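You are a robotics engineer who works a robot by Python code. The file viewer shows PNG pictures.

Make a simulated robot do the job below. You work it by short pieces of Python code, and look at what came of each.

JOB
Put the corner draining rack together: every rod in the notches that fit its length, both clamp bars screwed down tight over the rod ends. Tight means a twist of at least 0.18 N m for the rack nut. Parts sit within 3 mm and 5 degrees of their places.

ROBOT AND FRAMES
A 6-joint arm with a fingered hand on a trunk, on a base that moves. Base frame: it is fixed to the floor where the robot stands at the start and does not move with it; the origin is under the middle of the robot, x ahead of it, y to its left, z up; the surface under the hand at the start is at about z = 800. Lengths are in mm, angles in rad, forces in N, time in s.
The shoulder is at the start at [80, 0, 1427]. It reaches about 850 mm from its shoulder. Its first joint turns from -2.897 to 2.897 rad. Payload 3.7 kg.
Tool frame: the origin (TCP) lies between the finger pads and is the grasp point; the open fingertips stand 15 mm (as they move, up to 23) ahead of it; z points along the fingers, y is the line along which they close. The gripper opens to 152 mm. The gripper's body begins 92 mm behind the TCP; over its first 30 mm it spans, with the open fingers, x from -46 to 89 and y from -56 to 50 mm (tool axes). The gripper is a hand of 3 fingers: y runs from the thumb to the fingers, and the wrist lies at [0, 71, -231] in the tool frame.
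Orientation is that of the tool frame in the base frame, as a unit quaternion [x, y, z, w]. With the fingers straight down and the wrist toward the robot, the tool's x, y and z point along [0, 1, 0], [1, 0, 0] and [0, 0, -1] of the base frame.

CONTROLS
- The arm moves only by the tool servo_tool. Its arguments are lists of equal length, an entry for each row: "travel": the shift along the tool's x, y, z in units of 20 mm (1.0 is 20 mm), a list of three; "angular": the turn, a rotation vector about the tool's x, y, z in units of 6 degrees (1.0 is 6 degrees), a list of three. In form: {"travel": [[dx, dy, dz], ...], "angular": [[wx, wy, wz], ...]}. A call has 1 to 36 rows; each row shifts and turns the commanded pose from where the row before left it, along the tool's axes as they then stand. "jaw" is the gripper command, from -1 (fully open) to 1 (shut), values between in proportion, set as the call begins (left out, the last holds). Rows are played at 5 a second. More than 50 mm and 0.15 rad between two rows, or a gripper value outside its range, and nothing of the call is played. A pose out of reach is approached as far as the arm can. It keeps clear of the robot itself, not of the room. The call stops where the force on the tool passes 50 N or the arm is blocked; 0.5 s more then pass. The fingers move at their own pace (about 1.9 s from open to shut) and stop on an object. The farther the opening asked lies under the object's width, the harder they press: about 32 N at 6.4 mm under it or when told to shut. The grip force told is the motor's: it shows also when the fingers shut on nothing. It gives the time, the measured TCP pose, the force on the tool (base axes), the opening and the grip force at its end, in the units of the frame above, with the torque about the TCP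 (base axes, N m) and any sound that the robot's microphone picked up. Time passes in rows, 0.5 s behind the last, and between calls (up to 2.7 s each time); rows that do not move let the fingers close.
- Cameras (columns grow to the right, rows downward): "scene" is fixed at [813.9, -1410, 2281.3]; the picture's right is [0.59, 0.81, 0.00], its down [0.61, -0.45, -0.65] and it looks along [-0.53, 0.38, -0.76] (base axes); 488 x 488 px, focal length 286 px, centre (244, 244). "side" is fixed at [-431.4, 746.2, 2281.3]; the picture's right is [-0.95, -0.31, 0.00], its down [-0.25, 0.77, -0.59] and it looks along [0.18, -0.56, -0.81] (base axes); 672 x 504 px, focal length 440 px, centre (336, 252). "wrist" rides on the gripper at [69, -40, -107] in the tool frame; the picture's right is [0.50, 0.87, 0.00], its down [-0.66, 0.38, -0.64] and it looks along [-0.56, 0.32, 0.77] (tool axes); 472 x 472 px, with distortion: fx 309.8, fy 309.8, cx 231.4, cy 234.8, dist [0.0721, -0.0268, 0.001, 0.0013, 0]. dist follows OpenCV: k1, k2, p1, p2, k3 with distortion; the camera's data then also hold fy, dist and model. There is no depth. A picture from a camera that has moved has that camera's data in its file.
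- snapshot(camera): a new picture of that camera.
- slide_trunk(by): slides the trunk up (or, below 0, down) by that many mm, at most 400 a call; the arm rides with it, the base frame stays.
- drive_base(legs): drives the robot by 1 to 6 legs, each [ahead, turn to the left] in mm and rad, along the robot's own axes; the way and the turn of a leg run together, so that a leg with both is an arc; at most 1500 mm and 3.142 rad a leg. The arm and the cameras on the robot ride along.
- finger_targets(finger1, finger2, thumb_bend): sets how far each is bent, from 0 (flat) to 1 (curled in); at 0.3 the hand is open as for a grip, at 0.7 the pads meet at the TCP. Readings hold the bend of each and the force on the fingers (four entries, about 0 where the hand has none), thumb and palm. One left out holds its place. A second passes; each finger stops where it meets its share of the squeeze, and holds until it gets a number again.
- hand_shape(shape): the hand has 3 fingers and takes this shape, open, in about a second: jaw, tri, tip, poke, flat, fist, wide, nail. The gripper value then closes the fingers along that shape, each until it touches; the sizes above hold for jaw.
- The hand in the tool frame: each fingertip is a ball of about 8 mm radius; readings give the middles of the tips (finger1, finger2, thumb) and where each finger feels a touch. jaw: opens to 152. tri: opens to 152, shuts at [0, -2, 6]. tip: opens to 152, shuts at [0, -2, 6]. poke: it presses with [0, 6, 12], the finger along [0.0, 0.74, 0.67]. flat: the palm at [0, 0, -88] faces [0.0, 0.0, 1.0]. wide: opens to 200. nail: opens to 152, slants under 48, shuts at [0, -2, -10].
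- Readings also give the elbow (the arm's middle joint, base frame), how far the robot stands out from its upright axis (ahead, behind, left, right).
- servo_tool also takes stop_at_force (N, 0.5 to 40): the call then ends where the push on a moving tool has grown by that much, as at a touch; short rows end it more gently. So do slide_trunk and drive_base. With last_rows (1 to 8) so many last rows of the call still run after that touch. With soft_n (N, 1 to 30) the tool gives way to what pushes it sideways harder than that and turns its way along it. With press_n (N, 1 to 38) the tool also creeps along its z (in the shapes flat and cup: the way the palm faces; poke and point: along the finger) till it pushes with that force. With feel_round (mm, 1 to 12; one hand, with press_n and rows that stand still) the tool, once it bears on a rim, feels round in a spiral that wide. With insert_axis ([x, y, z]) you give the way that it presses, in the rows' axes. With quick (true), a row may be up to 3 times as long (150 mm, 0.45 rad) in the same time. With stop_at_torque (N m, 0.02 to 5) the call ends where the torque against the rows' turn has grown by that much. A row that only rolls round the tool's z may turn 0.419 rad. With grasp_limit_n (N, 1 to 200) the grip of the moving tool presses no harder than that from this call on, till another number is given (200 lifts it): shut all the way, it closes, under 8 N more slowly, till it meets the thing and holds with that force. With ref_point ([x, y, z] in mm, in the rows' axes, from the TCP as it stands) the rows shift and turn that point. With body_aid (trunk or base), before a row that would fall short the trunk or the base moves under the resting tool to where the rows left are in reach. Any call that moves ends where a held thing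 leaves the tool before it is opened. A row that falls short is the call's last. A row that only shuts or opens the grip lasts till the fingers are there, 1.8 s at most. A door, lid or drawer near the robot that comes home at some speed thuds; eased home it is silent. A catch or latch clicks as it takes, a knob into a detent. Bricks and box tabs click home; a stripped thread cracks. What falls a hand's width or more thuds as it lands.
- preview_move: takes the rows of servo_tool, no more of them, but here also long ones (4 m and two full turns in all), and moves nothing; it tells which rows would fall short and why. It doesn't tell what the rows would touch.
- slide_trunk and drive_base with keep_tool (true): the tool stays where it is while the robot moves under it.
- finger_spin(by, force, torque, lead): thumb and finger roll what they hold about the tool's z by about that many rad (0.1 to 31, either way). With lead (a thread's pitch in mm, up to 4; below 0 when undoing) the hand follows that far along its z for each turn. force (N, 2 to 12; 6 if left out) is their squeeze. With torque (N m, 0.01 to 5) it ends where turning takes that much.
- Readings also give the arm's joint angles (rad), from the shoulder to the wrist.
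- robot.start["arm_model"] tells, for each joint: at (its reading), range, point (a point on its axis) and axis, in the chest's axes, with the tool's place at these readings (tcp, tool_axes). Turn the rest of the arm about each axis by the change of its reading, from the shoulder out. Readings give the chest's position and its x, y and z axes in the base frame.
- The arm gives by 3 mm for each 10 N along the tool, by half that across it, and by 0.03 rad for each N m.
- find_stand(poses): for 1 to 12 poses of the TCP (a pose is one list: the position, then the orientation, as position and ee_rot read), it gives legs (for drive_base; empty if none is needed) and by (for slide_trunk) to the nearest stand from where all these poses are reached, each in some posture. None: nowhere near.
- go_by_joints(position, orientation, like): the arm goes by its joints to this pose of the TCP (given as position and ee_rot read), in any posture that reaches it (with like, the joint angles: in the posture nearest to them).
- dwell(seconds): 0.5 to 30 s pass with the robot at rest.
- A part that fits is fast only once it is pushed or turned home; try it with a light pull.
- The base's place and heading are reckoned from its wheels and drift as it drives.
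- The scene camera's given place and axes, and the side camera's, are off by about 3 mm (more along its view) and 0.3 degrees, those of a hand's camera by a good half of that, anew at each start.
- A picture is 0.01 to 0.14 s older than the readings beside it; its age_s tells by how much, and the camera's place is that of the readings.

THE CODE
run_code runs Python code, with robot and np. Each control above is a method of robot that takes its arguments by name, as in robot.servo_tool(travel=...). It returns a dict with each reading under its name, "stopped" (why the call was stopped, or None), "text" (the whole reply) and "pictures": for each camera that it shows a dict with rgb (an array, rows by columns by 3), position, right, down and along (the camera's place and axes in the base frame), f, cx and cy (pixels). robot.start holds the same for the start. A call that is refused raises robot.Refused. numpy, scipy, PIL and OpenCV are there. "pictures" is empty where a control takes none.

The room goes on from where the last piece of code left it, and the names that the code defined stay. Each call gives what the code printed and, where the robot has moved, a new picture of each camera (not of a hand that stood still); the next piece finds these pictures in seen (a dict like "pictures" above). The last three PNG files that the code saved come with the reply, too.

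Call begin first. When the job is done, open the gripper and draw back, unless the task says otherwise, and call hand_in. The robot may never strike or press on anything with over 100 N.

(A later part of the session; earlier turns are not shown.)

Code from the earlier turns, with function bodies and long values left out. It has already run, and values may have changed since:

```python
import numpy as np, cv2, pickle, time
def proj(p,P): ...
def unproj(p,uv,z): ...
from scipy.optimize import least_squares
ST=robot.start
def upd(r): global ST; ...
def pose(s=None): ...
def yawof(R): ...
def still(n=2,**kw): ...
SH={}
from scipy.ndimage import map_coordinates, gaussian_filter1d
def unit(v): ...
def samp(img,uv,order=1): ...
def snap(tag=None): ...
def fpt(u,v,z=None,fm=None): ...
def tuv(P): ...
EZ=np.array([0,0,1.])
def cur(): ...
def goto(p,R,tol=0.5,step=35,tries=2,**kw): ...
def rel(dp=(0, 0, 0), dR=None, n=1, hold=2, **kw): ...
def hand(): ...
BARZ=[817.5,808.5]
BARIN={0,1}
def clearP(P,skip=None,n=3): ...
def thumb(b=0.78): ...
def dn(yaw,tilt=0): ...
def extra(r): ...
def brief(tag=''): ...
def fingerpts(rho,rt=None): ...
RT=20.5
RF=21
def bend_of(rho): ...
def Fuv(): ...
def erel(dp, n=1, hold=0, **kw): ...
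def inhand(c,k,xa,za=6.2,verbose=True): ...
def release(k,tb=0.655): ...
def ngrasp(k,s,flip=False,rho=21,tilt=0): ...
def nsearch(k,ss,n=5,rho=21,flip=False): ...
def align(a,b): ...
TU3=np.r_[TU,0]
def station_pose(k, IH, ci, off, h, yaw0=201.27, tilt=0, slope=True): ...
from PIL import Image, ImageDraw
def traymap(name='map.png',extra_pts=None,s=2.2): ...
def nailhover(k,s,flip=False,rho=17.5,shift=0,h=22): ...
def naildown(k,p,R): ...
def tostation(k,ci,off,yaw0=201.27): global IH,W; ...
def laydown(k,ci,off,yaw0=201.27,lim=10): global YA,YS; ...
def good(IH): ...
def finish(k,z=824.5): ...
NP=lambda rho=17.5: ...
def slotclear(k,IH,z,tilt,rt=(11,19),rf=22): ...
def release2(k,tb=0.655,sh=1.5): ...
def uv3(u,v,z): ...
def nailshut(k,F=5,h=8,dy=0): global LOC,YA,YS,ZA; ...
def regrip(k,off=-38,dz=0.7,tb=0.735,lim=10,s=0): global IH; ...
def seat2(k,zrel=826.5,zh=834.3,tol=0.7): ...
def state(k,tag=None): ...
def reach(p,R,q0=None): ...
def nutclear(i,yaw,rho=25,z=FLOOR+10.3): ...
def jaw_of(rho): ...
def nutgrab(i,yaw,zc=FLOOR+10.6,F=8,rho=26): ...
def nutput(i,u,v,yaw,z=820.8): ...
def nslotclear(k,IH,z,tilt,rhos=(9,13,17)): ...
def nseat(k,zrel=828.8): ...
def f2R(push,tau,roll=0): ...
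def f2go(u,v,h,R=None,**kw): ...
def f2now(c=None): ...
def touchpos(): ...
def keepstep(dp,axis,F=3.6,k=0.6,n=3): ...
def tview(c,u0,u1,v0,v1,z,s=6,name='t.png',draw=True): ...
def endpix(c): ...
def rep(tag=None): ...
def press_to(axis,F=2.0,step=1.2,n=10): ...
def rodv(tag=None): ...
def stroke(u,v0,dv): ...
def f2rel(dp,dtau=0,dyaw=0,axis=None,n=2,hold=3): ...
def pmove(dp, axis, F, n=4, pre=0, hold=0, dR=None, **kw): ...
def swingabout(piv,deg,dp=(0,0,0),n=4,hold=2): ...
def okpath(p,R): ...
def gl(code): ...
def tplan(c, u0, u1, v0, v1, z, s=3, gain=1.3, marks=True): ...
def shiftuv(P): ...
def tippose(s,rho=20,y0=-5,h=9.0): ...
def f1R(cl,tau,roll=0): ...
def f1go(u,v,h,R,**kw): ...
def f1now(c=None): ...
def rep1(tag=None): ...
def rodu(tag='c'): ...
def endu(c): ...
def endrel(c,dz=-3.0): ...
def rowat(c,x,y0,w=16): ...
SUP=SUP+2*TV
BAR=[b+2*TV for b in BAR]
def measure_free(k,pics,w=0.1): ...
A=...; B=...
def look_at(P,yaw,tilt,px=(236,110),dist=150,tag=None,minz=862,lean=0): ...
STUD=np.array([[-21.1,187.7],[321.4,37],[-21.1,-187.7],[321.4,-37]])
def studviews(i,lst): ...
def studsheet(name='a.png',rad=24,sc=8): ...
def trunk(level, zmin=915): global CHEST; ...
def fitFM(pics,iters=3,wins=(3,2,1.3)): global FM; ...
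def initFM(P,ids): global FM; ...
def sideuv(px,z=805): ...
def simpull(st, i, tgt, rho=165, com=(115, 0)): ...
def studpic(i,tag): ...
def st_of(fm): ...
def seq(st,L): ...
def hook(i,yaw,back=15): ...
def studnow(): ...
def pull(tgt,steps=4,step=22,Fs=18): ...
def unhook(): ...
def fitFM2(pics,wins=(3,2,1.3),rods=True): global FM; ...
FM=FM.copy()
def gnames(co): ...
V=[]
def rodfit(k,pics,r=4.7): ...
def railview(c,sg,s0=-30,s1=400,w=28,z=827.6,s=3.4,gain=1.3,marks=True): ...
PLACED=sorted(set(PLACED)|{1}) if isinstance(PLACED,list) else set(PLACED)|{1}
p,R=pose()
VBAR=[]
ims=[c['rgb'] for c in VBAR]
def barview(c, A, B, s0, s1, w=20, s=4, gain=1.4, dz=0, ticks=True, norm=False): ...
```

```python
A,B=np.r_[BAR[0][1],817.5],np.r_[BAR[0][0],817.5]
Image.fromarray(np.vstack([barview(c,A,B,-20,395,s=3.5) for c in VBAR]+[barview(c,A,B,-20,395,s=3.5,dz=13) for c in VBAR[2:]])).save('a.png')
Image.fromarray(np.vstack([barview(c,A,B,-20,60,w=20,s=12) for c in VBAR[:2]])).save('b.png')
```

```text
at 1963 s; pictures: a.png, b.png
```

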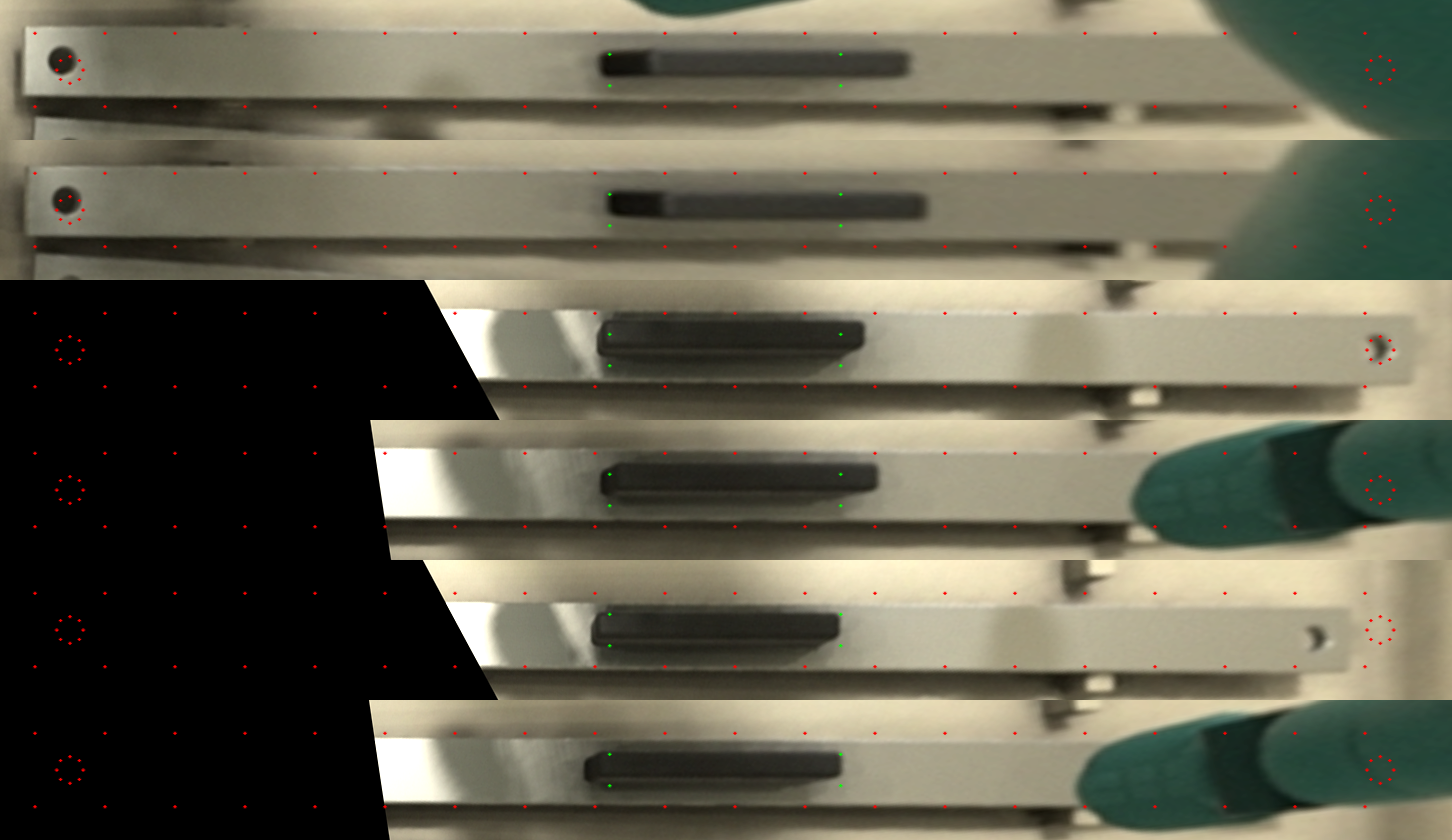

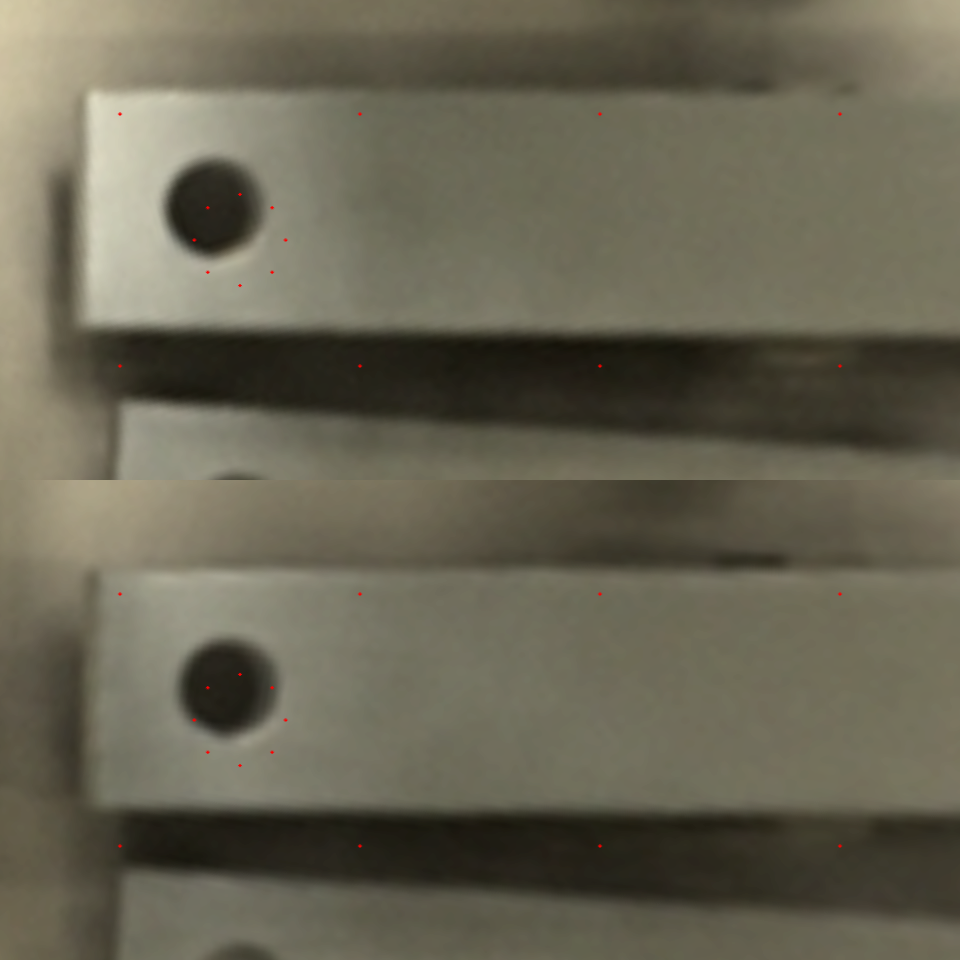

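```python
BAR[0]=np.array([uv3(623.3,415.9,0)[:2],uv3(620.0,41.9,0)[:2]])
def bargrasp_pose(i,hz=8.7,yoff=-4):
    b=BAR[i]; e=unit(np.r_[b[0]-b[1],0]); yaw=np.degrees(np.arctan2(e[1],e[0]))+90; R=dn(yaw,0)
    return np.r_[b.mean(0),BARZ[i]+hz]-R@[0,yoff,6.5],R
p,R=bargrasp_pose(0); print(tuv(p),p[2],yawof(R),reach(p,R),reach(p+EZ*60,R))
BARIN.discard(0); print(clearP(fingerpts(24)@R.T+p)); BARIN.add(0)
goto(p+EZ*50,R,tries=1); upd(robot.hand_shape(shape='tip')); still(7,jaw=jaw_of(24),grasp_limit_n=200); hand()
goto(p+EZ*20,R,step=10); brief()
c=snap('g0')
def bar_over(c,A,B,sc=2,ht=12.5,col=(255,0,0)):
    im=cv2.resize(np.clip(c['rgb']*1.35,0,255).astype(np.uint8),None,fx=sc,fy=sc,interpolation=cv2.INTER_CUBIC)
    e=unit(B-A); n=unit(np.cross(EZ,e)); up=np.cross(e,n); L=np.linalg.norm(B-A); M=(A+B)/2
    pts=[A+e*s+n*w for s in np.arange(-10.8,L+11,9.89) for w in (-10,10)]+[Q+4.15*(e*np.cos(t)+n*np.sin(t)) for Q in (A,B) for t in np.linspace(0,6.283,7)[:-1]]
    top=[M+e*s+n*w+up*ht for s in np.arange(-35,35.1,10) for w in (-4,4)]
    for P_,cl in ((pts,col),(top,(0,255,0))):
        for q in proj(c,np.array(P_)):
            if np.isfinite(q).all() and np.abs(q).max()<2000: cv2.circle(im,(int(((q[0]+.5)*sc-.5)*16),int(((q[1]+.5)*sc-.5)*16)),14,cl,-1,cv2.LINE_AA,4)
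    return im
Image.fromarray(bar_over(c,np.r_[BAR[0][1],BARZ[0]],np.r_[BAR[0][0],BARZ[0]])).save('a.png')
```

```text
[617.65 228.94] 832.7 200.76446212351902 (0.0, array([-0.87,  0.84,  0.  ,  1.01, -0.34, -1.23, -2.62])) (0.0, array([-0.87,  0.89,  0.  ,  1.13, -0.32, -1.4 , -2.68]))
[(3.4, 'hand1'), (10.7, 'bar1'), (24.1, 'wall1')]
   tips [[20.9, 12.5, 6.5], [-20.8, 12.2, 6.1], [-0.1, -24.7, 6.4]] ff [0.0, 0.0, 0.0, 0.1, 0.0, 0.1] gap 33.5 gf 0.1 meanF [0.06, -0.06, 0.05]
 t1971 p [492.5 437.3 852. ] yaw 200.8 tilt 0.2 F [-0.2, 0.3, -0.5] T [0.01, 0.01, -0.02] gap 33.5 gf 0.1 q [-0.87  0.85  0.    1.05 -0.33 -1.29 -2.64]
at 1971 s; pictures: scene, wrist, side, a.png
```

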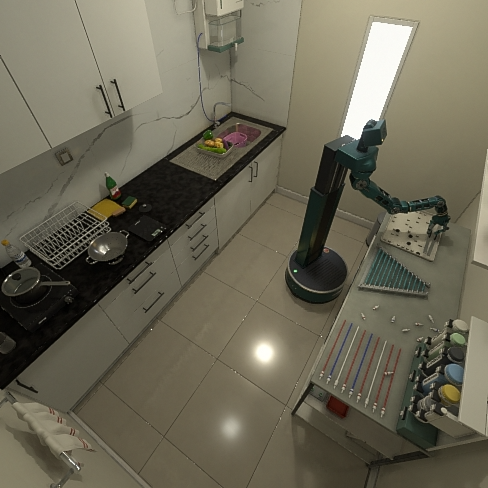

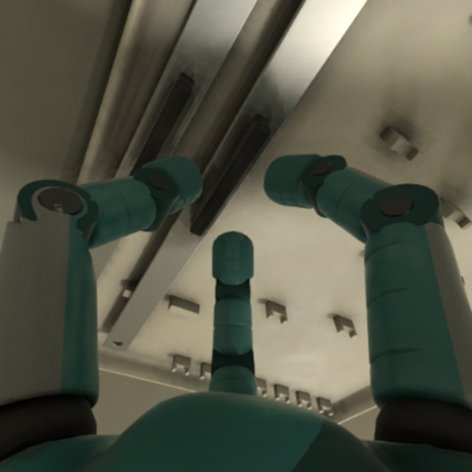

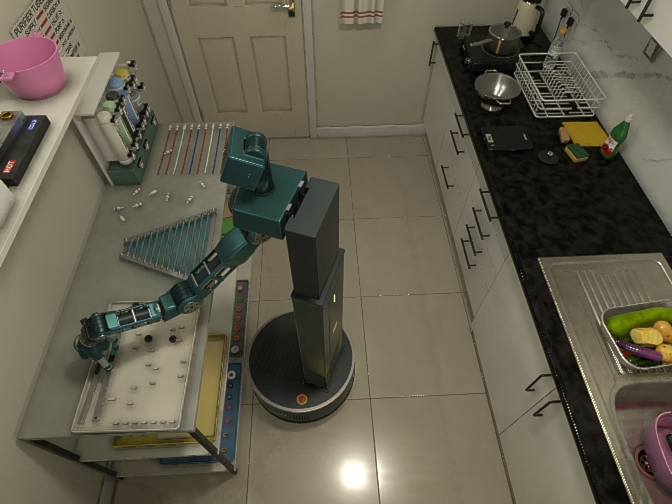

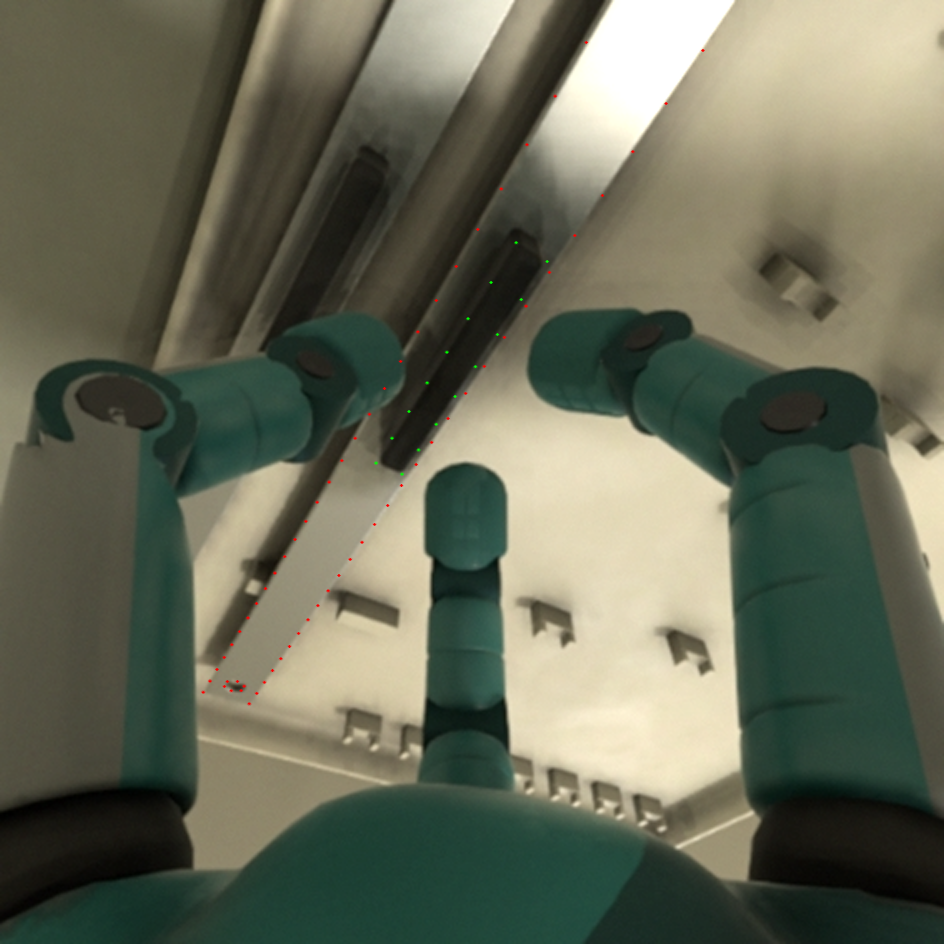

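```python
p,R=bargrasp_pose(0)
r=goto(p,R,step=4,tries=1,stop_at_force=3); brief(); c=snap('g1'); print(c['pose'][0]-p, ST['finger forces'])
Image.fromarray(bar_over(c,np.r_[BAR[0][1],BARZ[0]],np.r_[BAR[0][0],BARZ[0]],ht=12)).save('a.png')
```

```text
t1972 p [491.  437.4 832.7] yaw 200.8 tilt 0.2 F [0.0, -0.2, 0.9] T [0.01, 0.02, -0.01] gap 33.5 gf 0.0 q [-0.87  0.84  0.    1.   -0.34 -1.23 -2.62] 
[-0.94  0.15  0.58] [0.0, 0.0, 0.0, 0.0, 0.0, 0.1]
at 1972 s; pictures: scene, wrist, side, a.png
```

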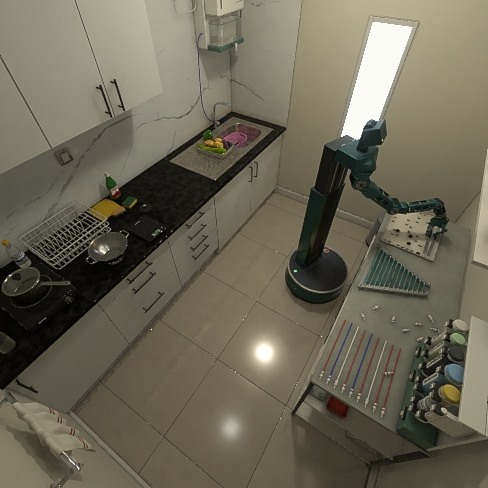

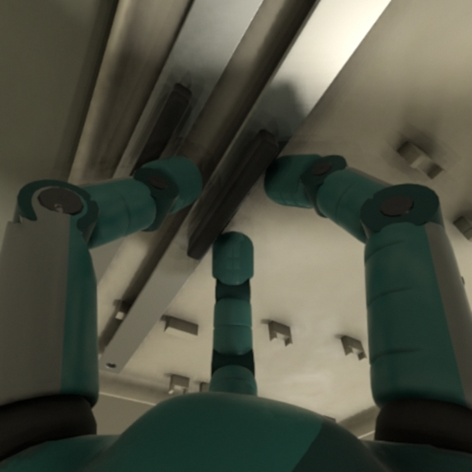

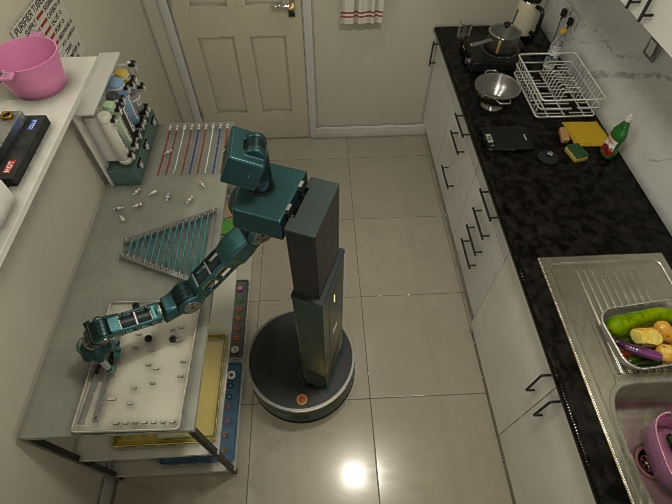

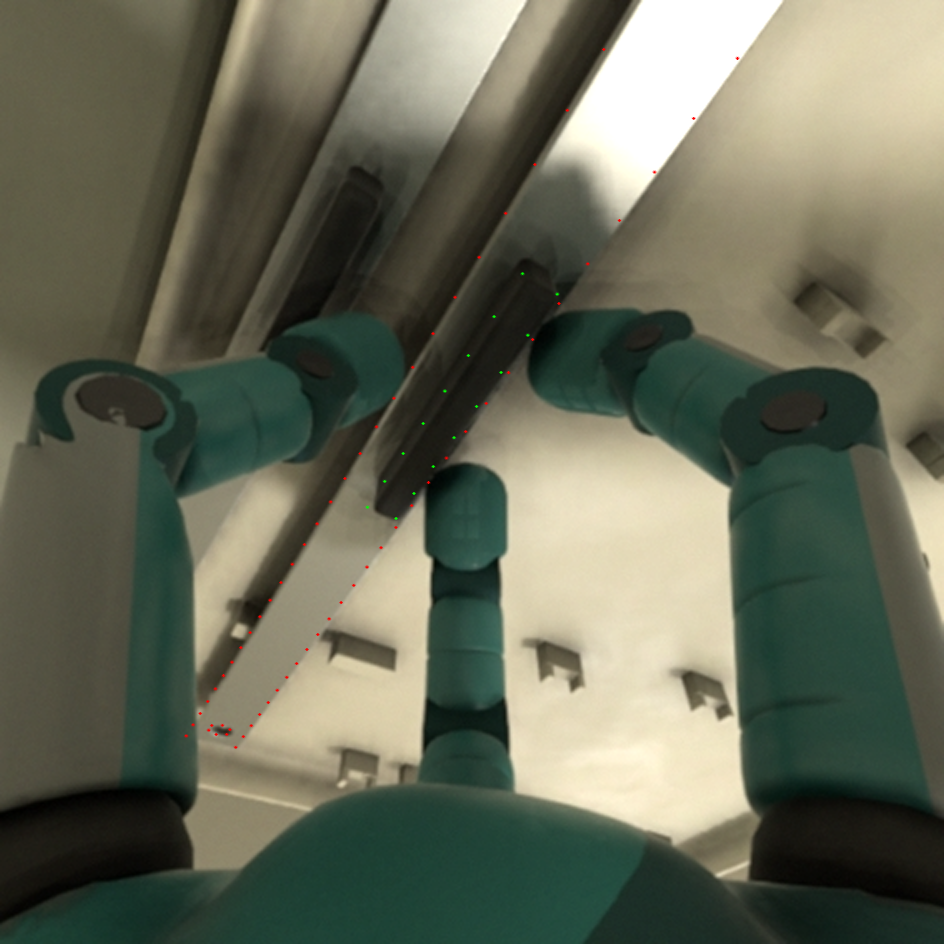

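```python
r=still(9,jaw=1,grasp_limit_n=20); extra(r); hand(); brief(); c=snap('g2')
Image.fromarray(bar_over(c,np.r_[BAR[0][1],BARZ[0]],np.r_[BAR[0][0],BARZ[0]],ht=12)).save('a.png')
```

```text
>> touch: [[1.4, -3.5, 2.4], [-8.6, 0.6, 13.4], [-0.2, -13.4, 7.4]]
  >> touch: [[1.4, -3.5, 2.4], [-8.6, 0.6, 13.4], [-0.2, -13.4, 7.4]]
   tips [[1.7, 1.4, 1.0], [-9.8, 5.7, 5.6], [-0.2, -16.8, 7.0]] ff [12.7, 17.8, 0.0, 0.1, 26.4, 0.1] gap 11.9 gf 20.0 meanF [-0.18, -0.05, 0.5]
 t1975 p [490.9 437.5 832.8] yaw 200.9 tilt 0.3 F [-0.5, 0.1, 1.8] T [0.0, 0.02, 0.07] gap 11.9 gf 20.0 q [-0.87  0.84  0.    1.   -0.34 -1.23 -2.62]
at 1975 s; pictures: scene, wrist, side, a.png
```

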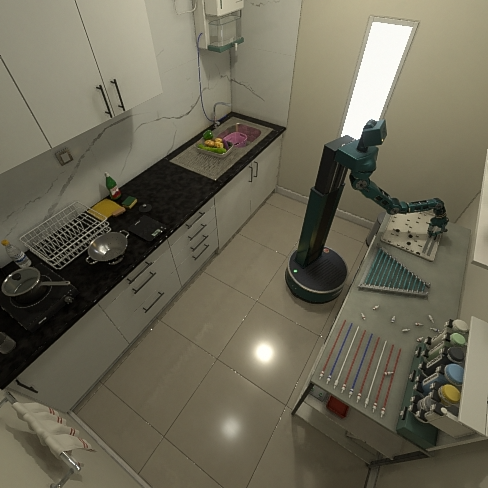

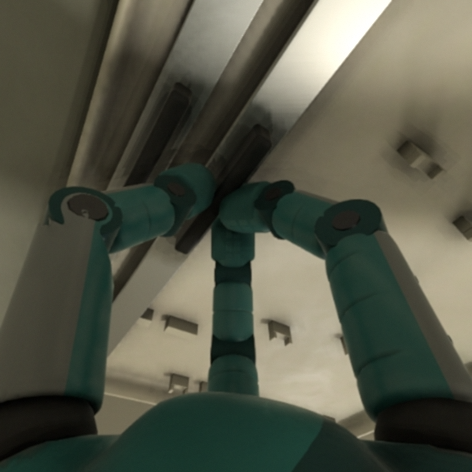

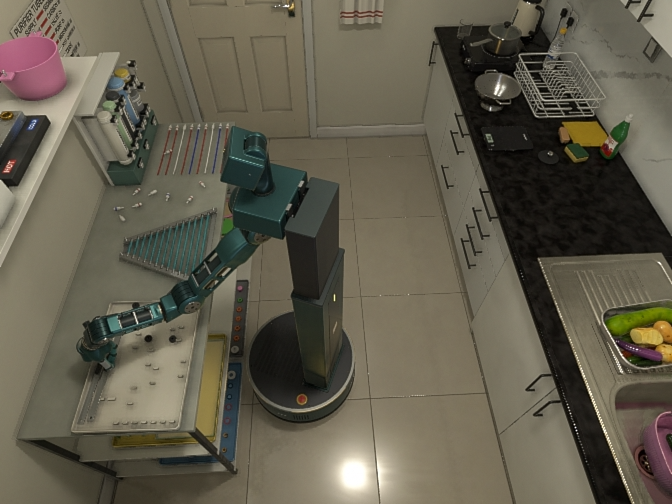

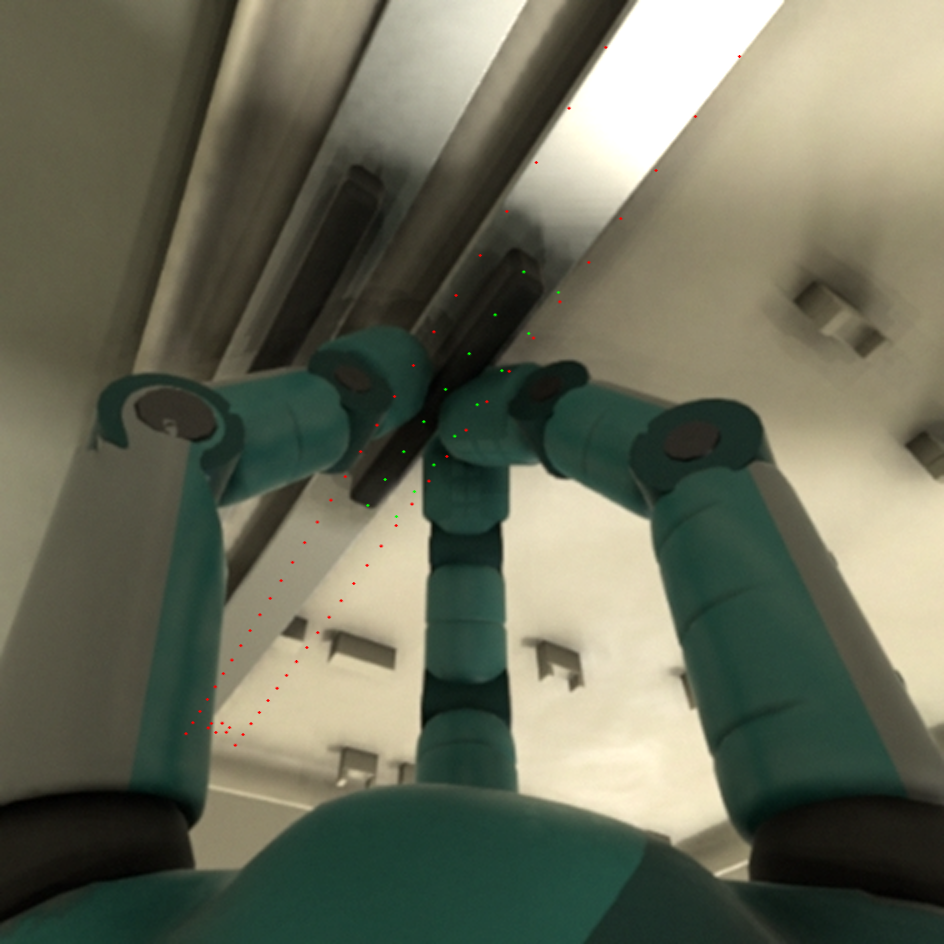

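```python
print(tuv(SUP))
for nm,L in dict(right=[(785,0),(592,250),(300,618),(218,715)],left=[(625,0),(500,190),(228,600)]).items():
    print(nm,[tuv(unproj(c,np.array(q)/2-.25,817.5)).round(1).tolist() for q in L])
A,B=np.r_[BAR[0][1],817.5],np.r_[BAR[0][0],817.5]
Image.fromarray(barview(c,A,B,60,400,w=45,s=4)).save('a.png')
```

```text
[[590.01 355.77]
 [626.18 354.43]
 [585.29  95.05]
 [621.76  94.44]]
right [[610.2, 141.2], [612.2, 187.1], [620.5, 333.1], [626.2, 406.7]]
left [[632.1, 153.3], [634.4, 186.7], [643.6, 335.1]]
at 1975 s; pictures: a.png
```

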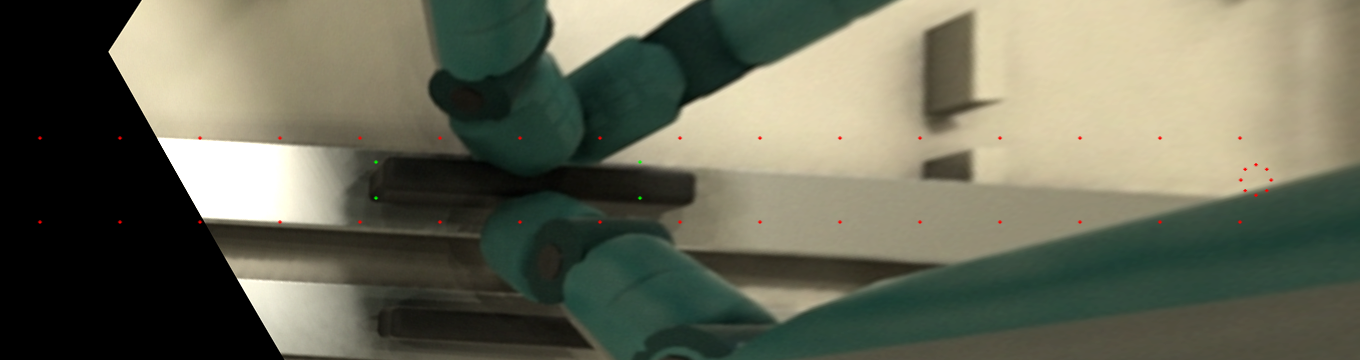

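```python
piv=uv3(625.7,229,825)
swingabout(piv,2.9,dp=-TU3*2.5,n=3); hand()
still(7,jaw=jaw_of(24)); hand(); brief()
def edgefit(c,A,B,s0,s1,hw=10,win=7,step=6,mask=None,skip=(148,226),show=False):
    # returns samples (s, w, side) of the bar's long edges on the plane of its top
    e=unit(B-A); n=unit(np.cross(EZ,e)); G=c['rgb'].astype(float).mean(2); out=[]; xs=np.arange(-win,win+.01,.1)
    for s in np.arange(s0,s1,step):
        if skip[0]<s<skip[1]: continue
        for sg in (1,-1):
            P=A+(s+np.arange(-2,2.1,1))[:,None,None]*e+(sg*hw+xs)[None,:,None]*n
            uv=proj(c,P)
            if not np.isfinite(uv).all() or uv.min()<2 or uv.max()>469: continue
            rgb=cv2.remap(c['rgb'],uv[...,0].astype(np.float32),uv[...,1].astype(np.float32),cv2.INTER_LINEAR).astype(float).mean(0)
            if ((rgb[:,1]-rgb[:,0])>12).any(): continue
            g=np.log(samp(G,uv,3).mean(0)+8); y=np.abs(gaussian_filter1d(g,4,order=1))
            i=np.argmax(y[8:-8])+8
            if y[i]>0.008 and 8<i<len(xs)-9: out.append((s,sg*hw+xs[i],sg,y[i]))
    return np.array(out)
c=snap('g3'); Eo=edgefit(c,A,B,90,380); print(Eo[Eo[:,2]>0][:,[0,1]].round(1).tolist()); print(Eo[Eo[:,2]<0][:,[0,1]].round(1).tolist())
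Image.fromarray(bar_over(c,A,B,ht=12)).save('a.png')
Image.fromarray(barview(c,A,B,60,400,w=30,s=4)).save('b.png')
```

```text
>> touch: [-, -, [0.0, -12.1, 6.7]]
   tips [[2.0, 2.1, 0.0], [-7.2, 3.3, 3.7], [-0.8, -17.3, 5.5]] ff [0.0, 0.1, 0.0, 0.1, 20.7, 0.1] gap 12.8 gf 19.9 meanF [-0.07, 0.07, 0.09]
   tips [[21.1, 12.4, 6.2], [-19.6, 11.6, 6.4], [0.2, -25.1, 6.4]] ff [0.0, 0.0, 0.1, 0.0, 0.1, 0.0] gap 32.6 gf 0.2 meanF [-0.19, 0.18, 0.16]
 t1979 p [490.  436.1 832.7] yaw 203.7 tilt 0.1 F [1.5, 0.3, 0.5] T [0.01, 0.02, -0.01] gap 32.6 gf 0.2 q [-0.87  0.82  0.    1.04 -0.3  -1.23 -2.68] 
[[120.0, 4.0], [126.0, 4.4], [132.0, 4.8], [138.0, 5.1], [144.0, 7.0], [228.0, 8.9], [234.0, 11.0], [240.0, 11.4], [246.0, 11.6], [252.0, 11.8], [258.0, 12.2], [264.0, 12.5], [270.0, 13.0], [276.0, 13.3], [288.0, 15.1], [294.0, 15.6], [312.0, 15.8], [372.0, 13.4]]
[[132.0, -15.8], [138.0, -15.4], [144.0, -15.1], [228.0, -9.9], [234.0, -9.4], [240.0, -9.0], [246.0, -8.6], [252.0, -8.1], [258.0, -7.7], [264.0, -7.5], [270.0, -7.0], [276.0, -6.7], [282.0, -6.4], [288.0, -6.1], [294.0, -5.7], [300.0, -5.2], [306.0, -6.1], [312.0, -4.0], [318.0, -4.1]]
at 1979 s; pictures: scene, wrist, side, a.png, b.png
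```

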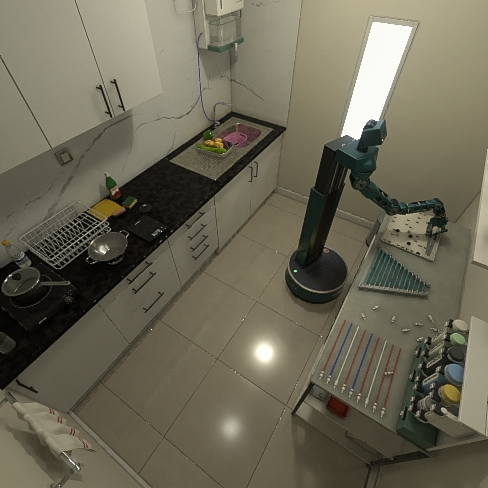

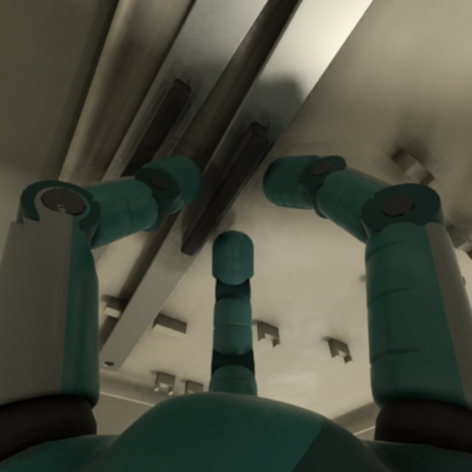

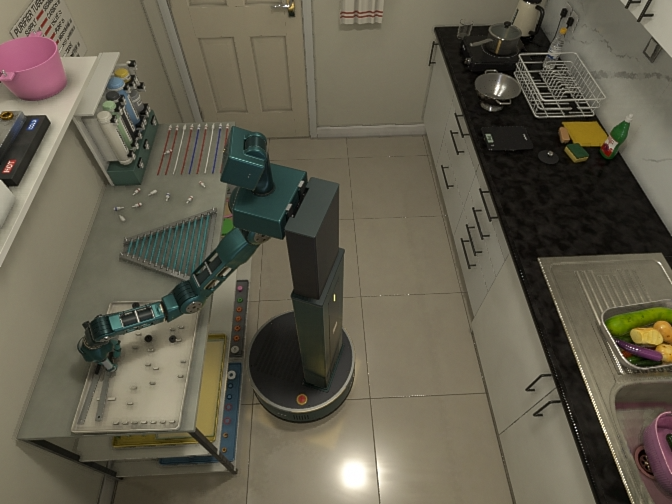

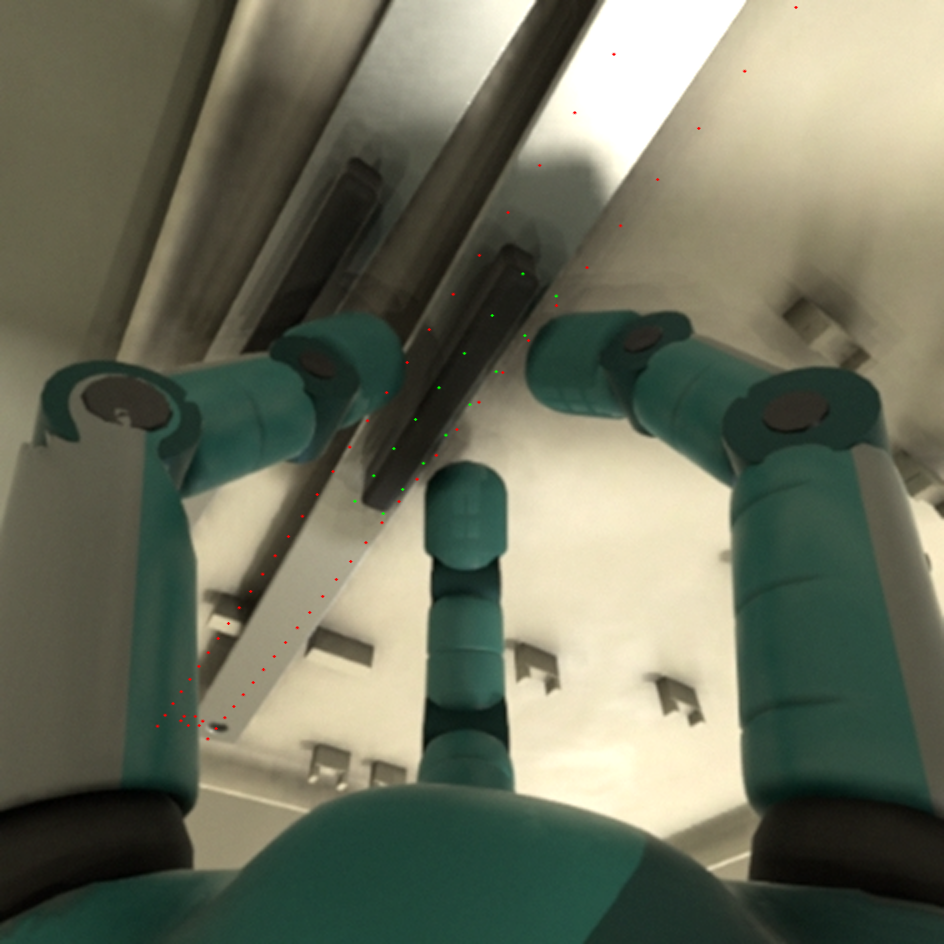

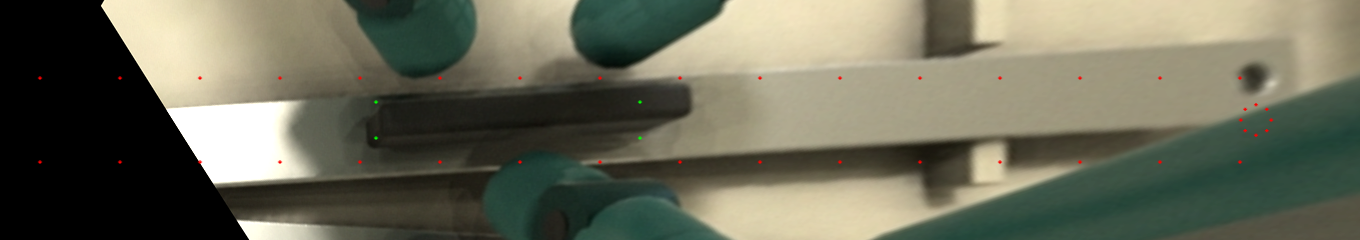

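```python
def bar_refit(c,A,B,s0=90,s1=380,iters=2,**kw):
    for it in range(iters):
        Eo=edgefit(c,A,B,s0,s1,win=7 if it==0 else 3,**kw); L=np.linalg.norm(B-A)
        r=least_squares(lambda x:(x[0]+x[1]*(Eo[:,0]-L/2)+Eo[:,2]*x[2]-Eo[:,1])/0.25,[0,0,10],loss='cauchy') if it else least_squares(lambda x:(x[0]+x[1]*(Eo[:,0]-L/2)+Eo[:,2]*10-Eo[:,1])/0.5,[0,0],loss='soft_l1')
        e=unit(B-A); n=unit(np.cross(EZ,e)); M=(A+B)/2+n*r.x[0]; e=unit(e+n*r.x[1]); A,B=M-e*L/2,M+e*L/2
    print('bar fit',tuv(A),tuv(B),'half width %.2f'%r.x[2],'n',len(Eo),'med res %.2f'%(0.25*np.median(np.abs(r.fun)))); return A,B
A,B=np.r_[BAR[0][1],817.5],np.r_[BAR[0][0],817.5]
A,B=bar_refit(c,A,B,iters=3); BAR[0]=np.array([B[:2],A[:2]])
print(RF,RT)
p,R=bargrasp_pose(0,yoff=-1.5); p0,R0=cur(); print((np.r_[BAR[0].mean(0),826]-p0)@R0, yawof(R))
upd(robot.finger_targets(finger1=bend_of(26),finger2=bend_of(26),thumb_bend=bend_of(24))); hand()
goto(p,R,step=3,tries=2); c=snap('g4'); p0,R0=c['pose']; print('handle in tool',(np.r_[BAR[0].mean(0),826]-p0)@R0); hand()
A,B=bar_refit(c,A,B); Image.fromarray(bar_over(c,A,B,ht=12)).save('a.png')
```

```text
bar fit [633.86  42.15] [613.69 415.62] half width 10.18 n 58 med res 0.09
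22 16.9
[ 0.43 -8.67  7.36] 204.36118350841238
   tips [[23.2, 13.2, 6.2], [-23.5, 14.2, 6.0], [-0.1, -26.7, 6.8]] ff [0.1, 0.0, 0.0, 0.0, 0.0, 0.0] gap 30.7 gf 0.1 meanF [0.21, 0.34, 0.18]
handle in tool [-0.09 -1.72  6.53]
   tips [[23.2, 13.2, 6.2], [-24.1, 14.1, 5.7], [0.3, -24.9, 6.0]] ff [0.1, 0.0, 0.1, 0.0, 0.1, 0.0] gap 30.8 gf 0.1 meanF [-0.25, -0.15, 0.16]
bar fit [634.8  42.2] [615.61 415.72] half width 10.21 n 59 med res 0.08
at 1982 s; pictures: scene, wrist, side, a.png
```

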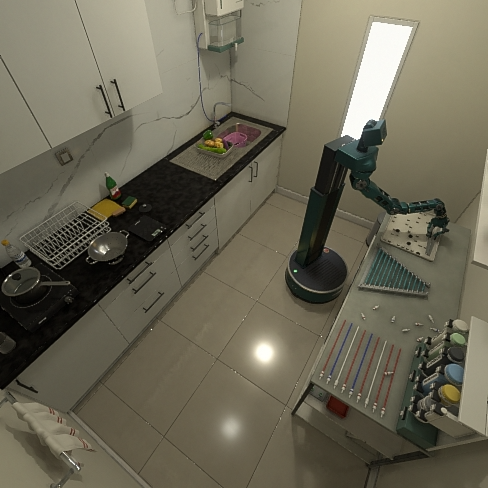

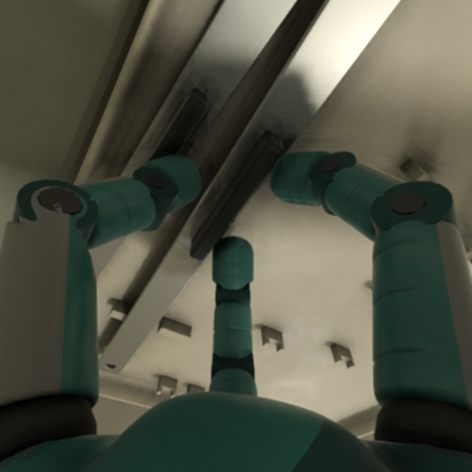

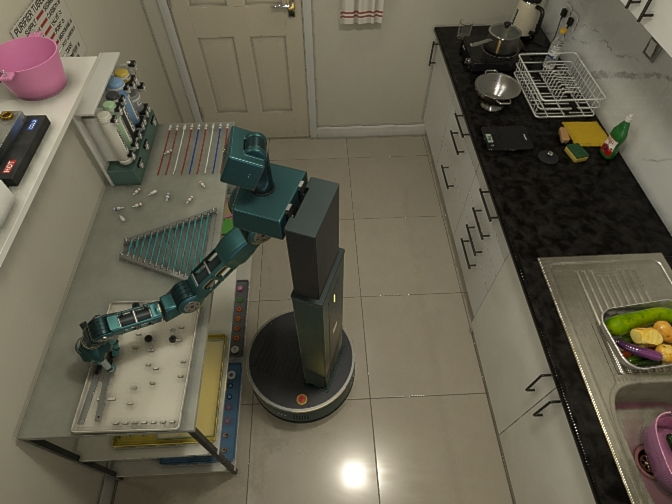

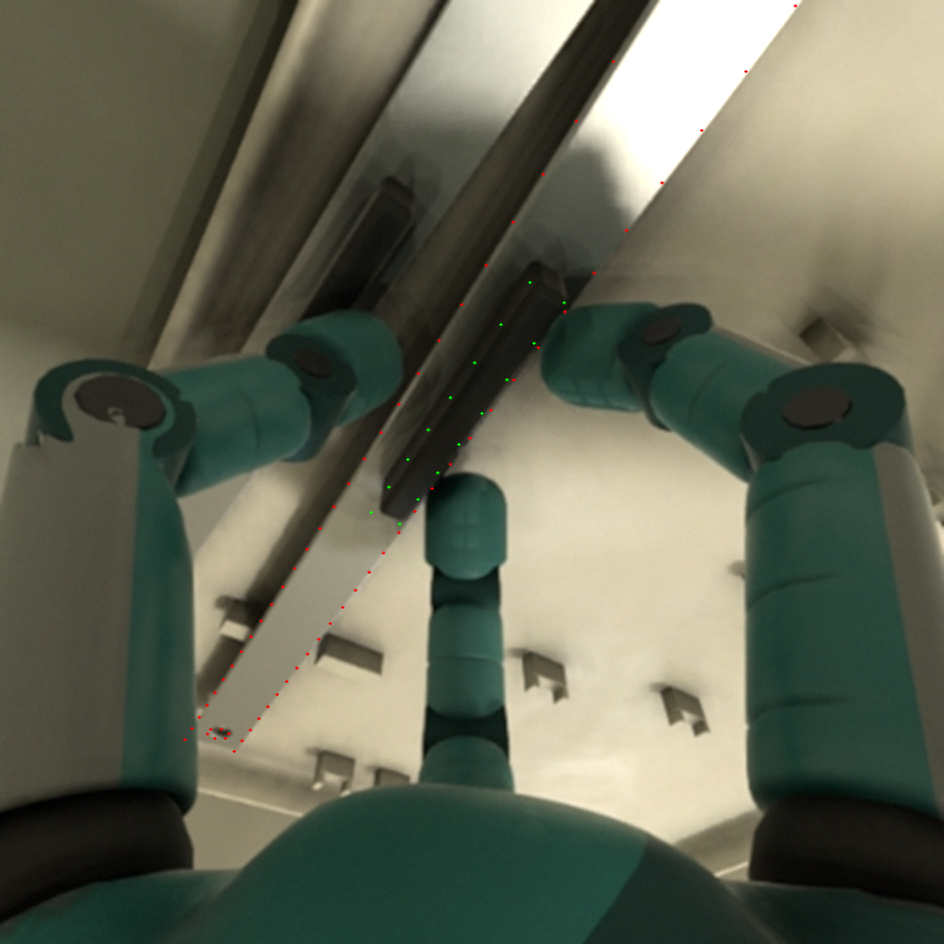

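```python
thumb(bend_of(17)); hand()
rel(-pose()[1][:,1]*4.3,n=2,hold=2); hand()
c=snap('g5'); A,B=bar_refit(c,A,B); p0,R0=c['pose']; print('holes in tool',(np.array([A,B])-p0)@R0)
for i in range(3):
    thumb(0.76); hand()
    if ST['finger forces'][4]>6: break
c=snap('g6'); A,B=bar_refit(c,A,B); p0,R0=c['pose']; print('holes in tool',(np.array([A,B])-p0)@R0)
Image.fromarray(bar_over(c,A,B,ht=12)).save('a.png')
```

```text
tips [[23.2, 13.2, 6.2], [-24.1, 14.1, 5.7], [0.3, -17.5, 5.2]] ff [0.0, 0.0, 0.0, 0.0, 0.1, 0.0] gap 24.5 gf 0.0 meanF [0.19, 0.22, 0.0]
   tips [[23.2, 13.6, 4.9], [-24.1, 14.1, 5.7], [0.3, -17.5, 5.2]] ff [0.0, 0.0, 0.0, 0.0, 0.1, 0.0] gap 23.2 gf 0.1 meanF [-0.59, 0.05, 0.49]
bar fit [639.7   42.46] [618.66 415.88] half width 10.29 n 58 med res 0.08
holes in tool [[ 186.5    -1.89   17.22]
 [-187.51   -3.1    15.37]]
  >> touch: [[24.7, 8.6, 11.3], [-27.6, 11.5, 16.0], [-3.2, -7.5, 12.2]]
   tips [[23.6, 14.5, 5.2], [-25.6, 14.5, 6.0], [0.4, -7.7, 4.2]] ff [7.1, 10.0, 0.1, 0.0, 13.8, 0.1] gap 17.1 gf 16.0 meanF [-0.08, -0.05, 0.63]
bar fit [632.43  42.1 ] [620.15 415.91] half width 10.16 n 41 med res 0.06
holes in tool [[ 186.01    5.82   18.  ]
 [-187.83   -5.11   14.64]]
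at 1985 s; pictures: scene, wrist, side, a.png
```

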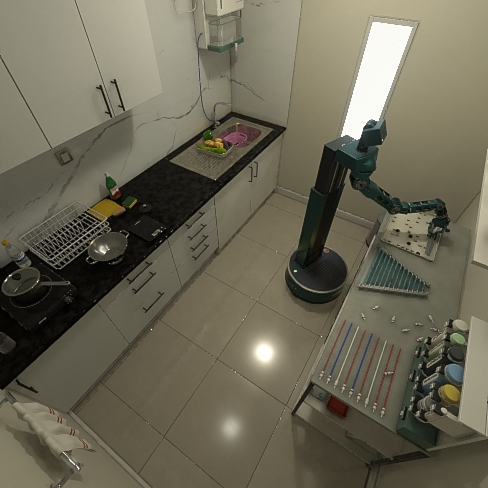

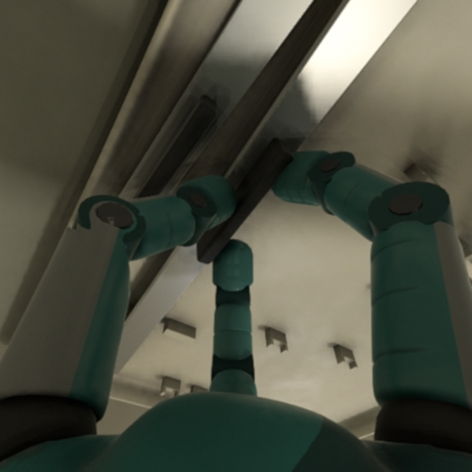

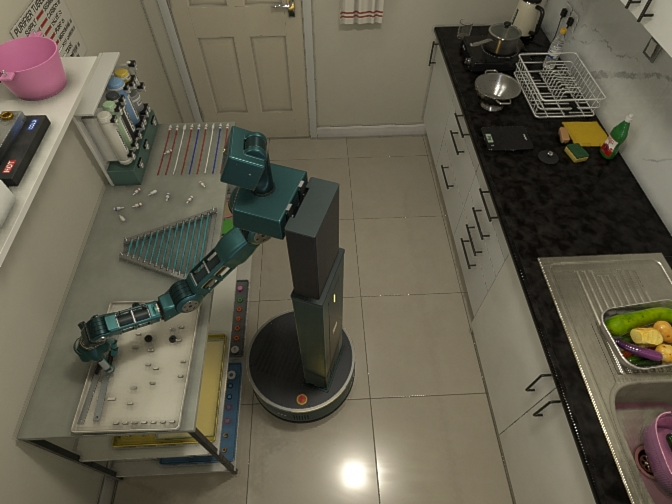

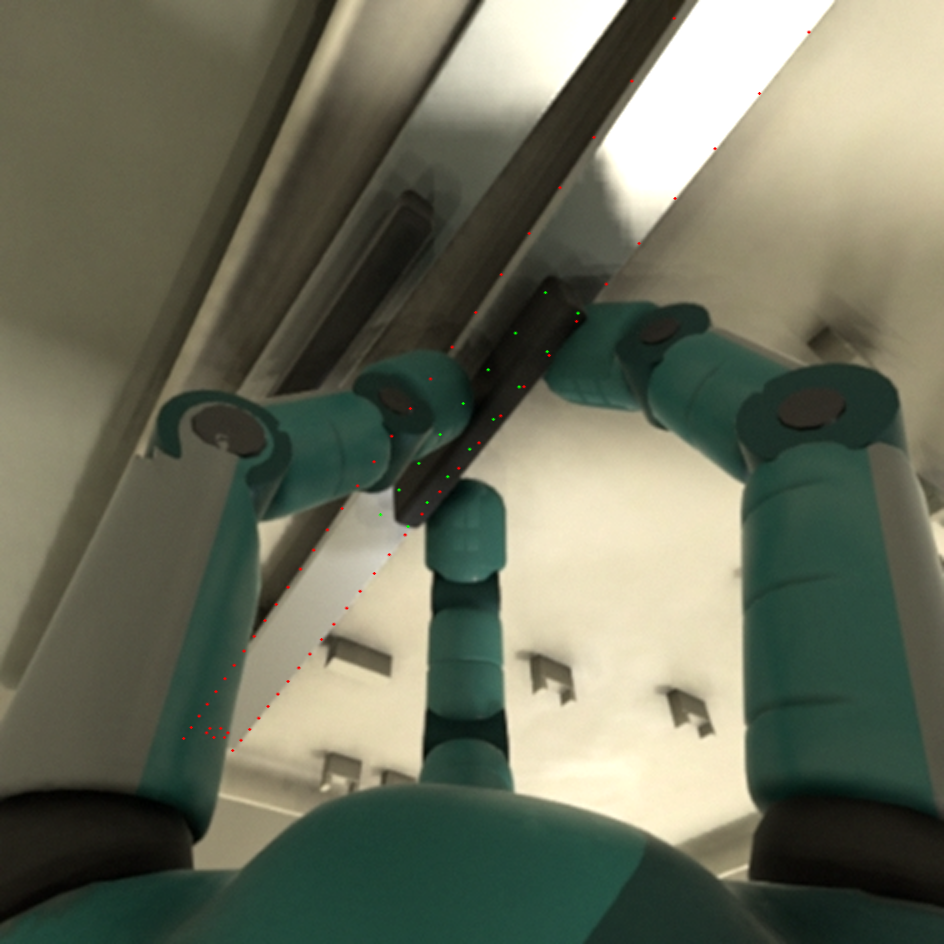

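```python
def crop(c,x0,y0,x1,y1,sc=5,g=2.2,gam=0.75):
    im=c['rgb'][y0:y1,x0:x1].astype(float)/255; im=np.clip(im*g,0,1)**gam*255
    return cv2.resize(im.astype(np.uint8),None,fx=sc,fy=sc,interpolation=cv2.INTER_CUBIC)
Image.fromarray(np.hstack([crop(SH[t],170,110,330,290,4) for t in ('g5','g6')])).save('a.png')
Image.fromarray(np.hstack([crop(SH[t],170,100,330,280,4) for t in ('g0','g1')])).save('b.png')
```

```text
at 1985 s; pictures: a.png, b.png
```

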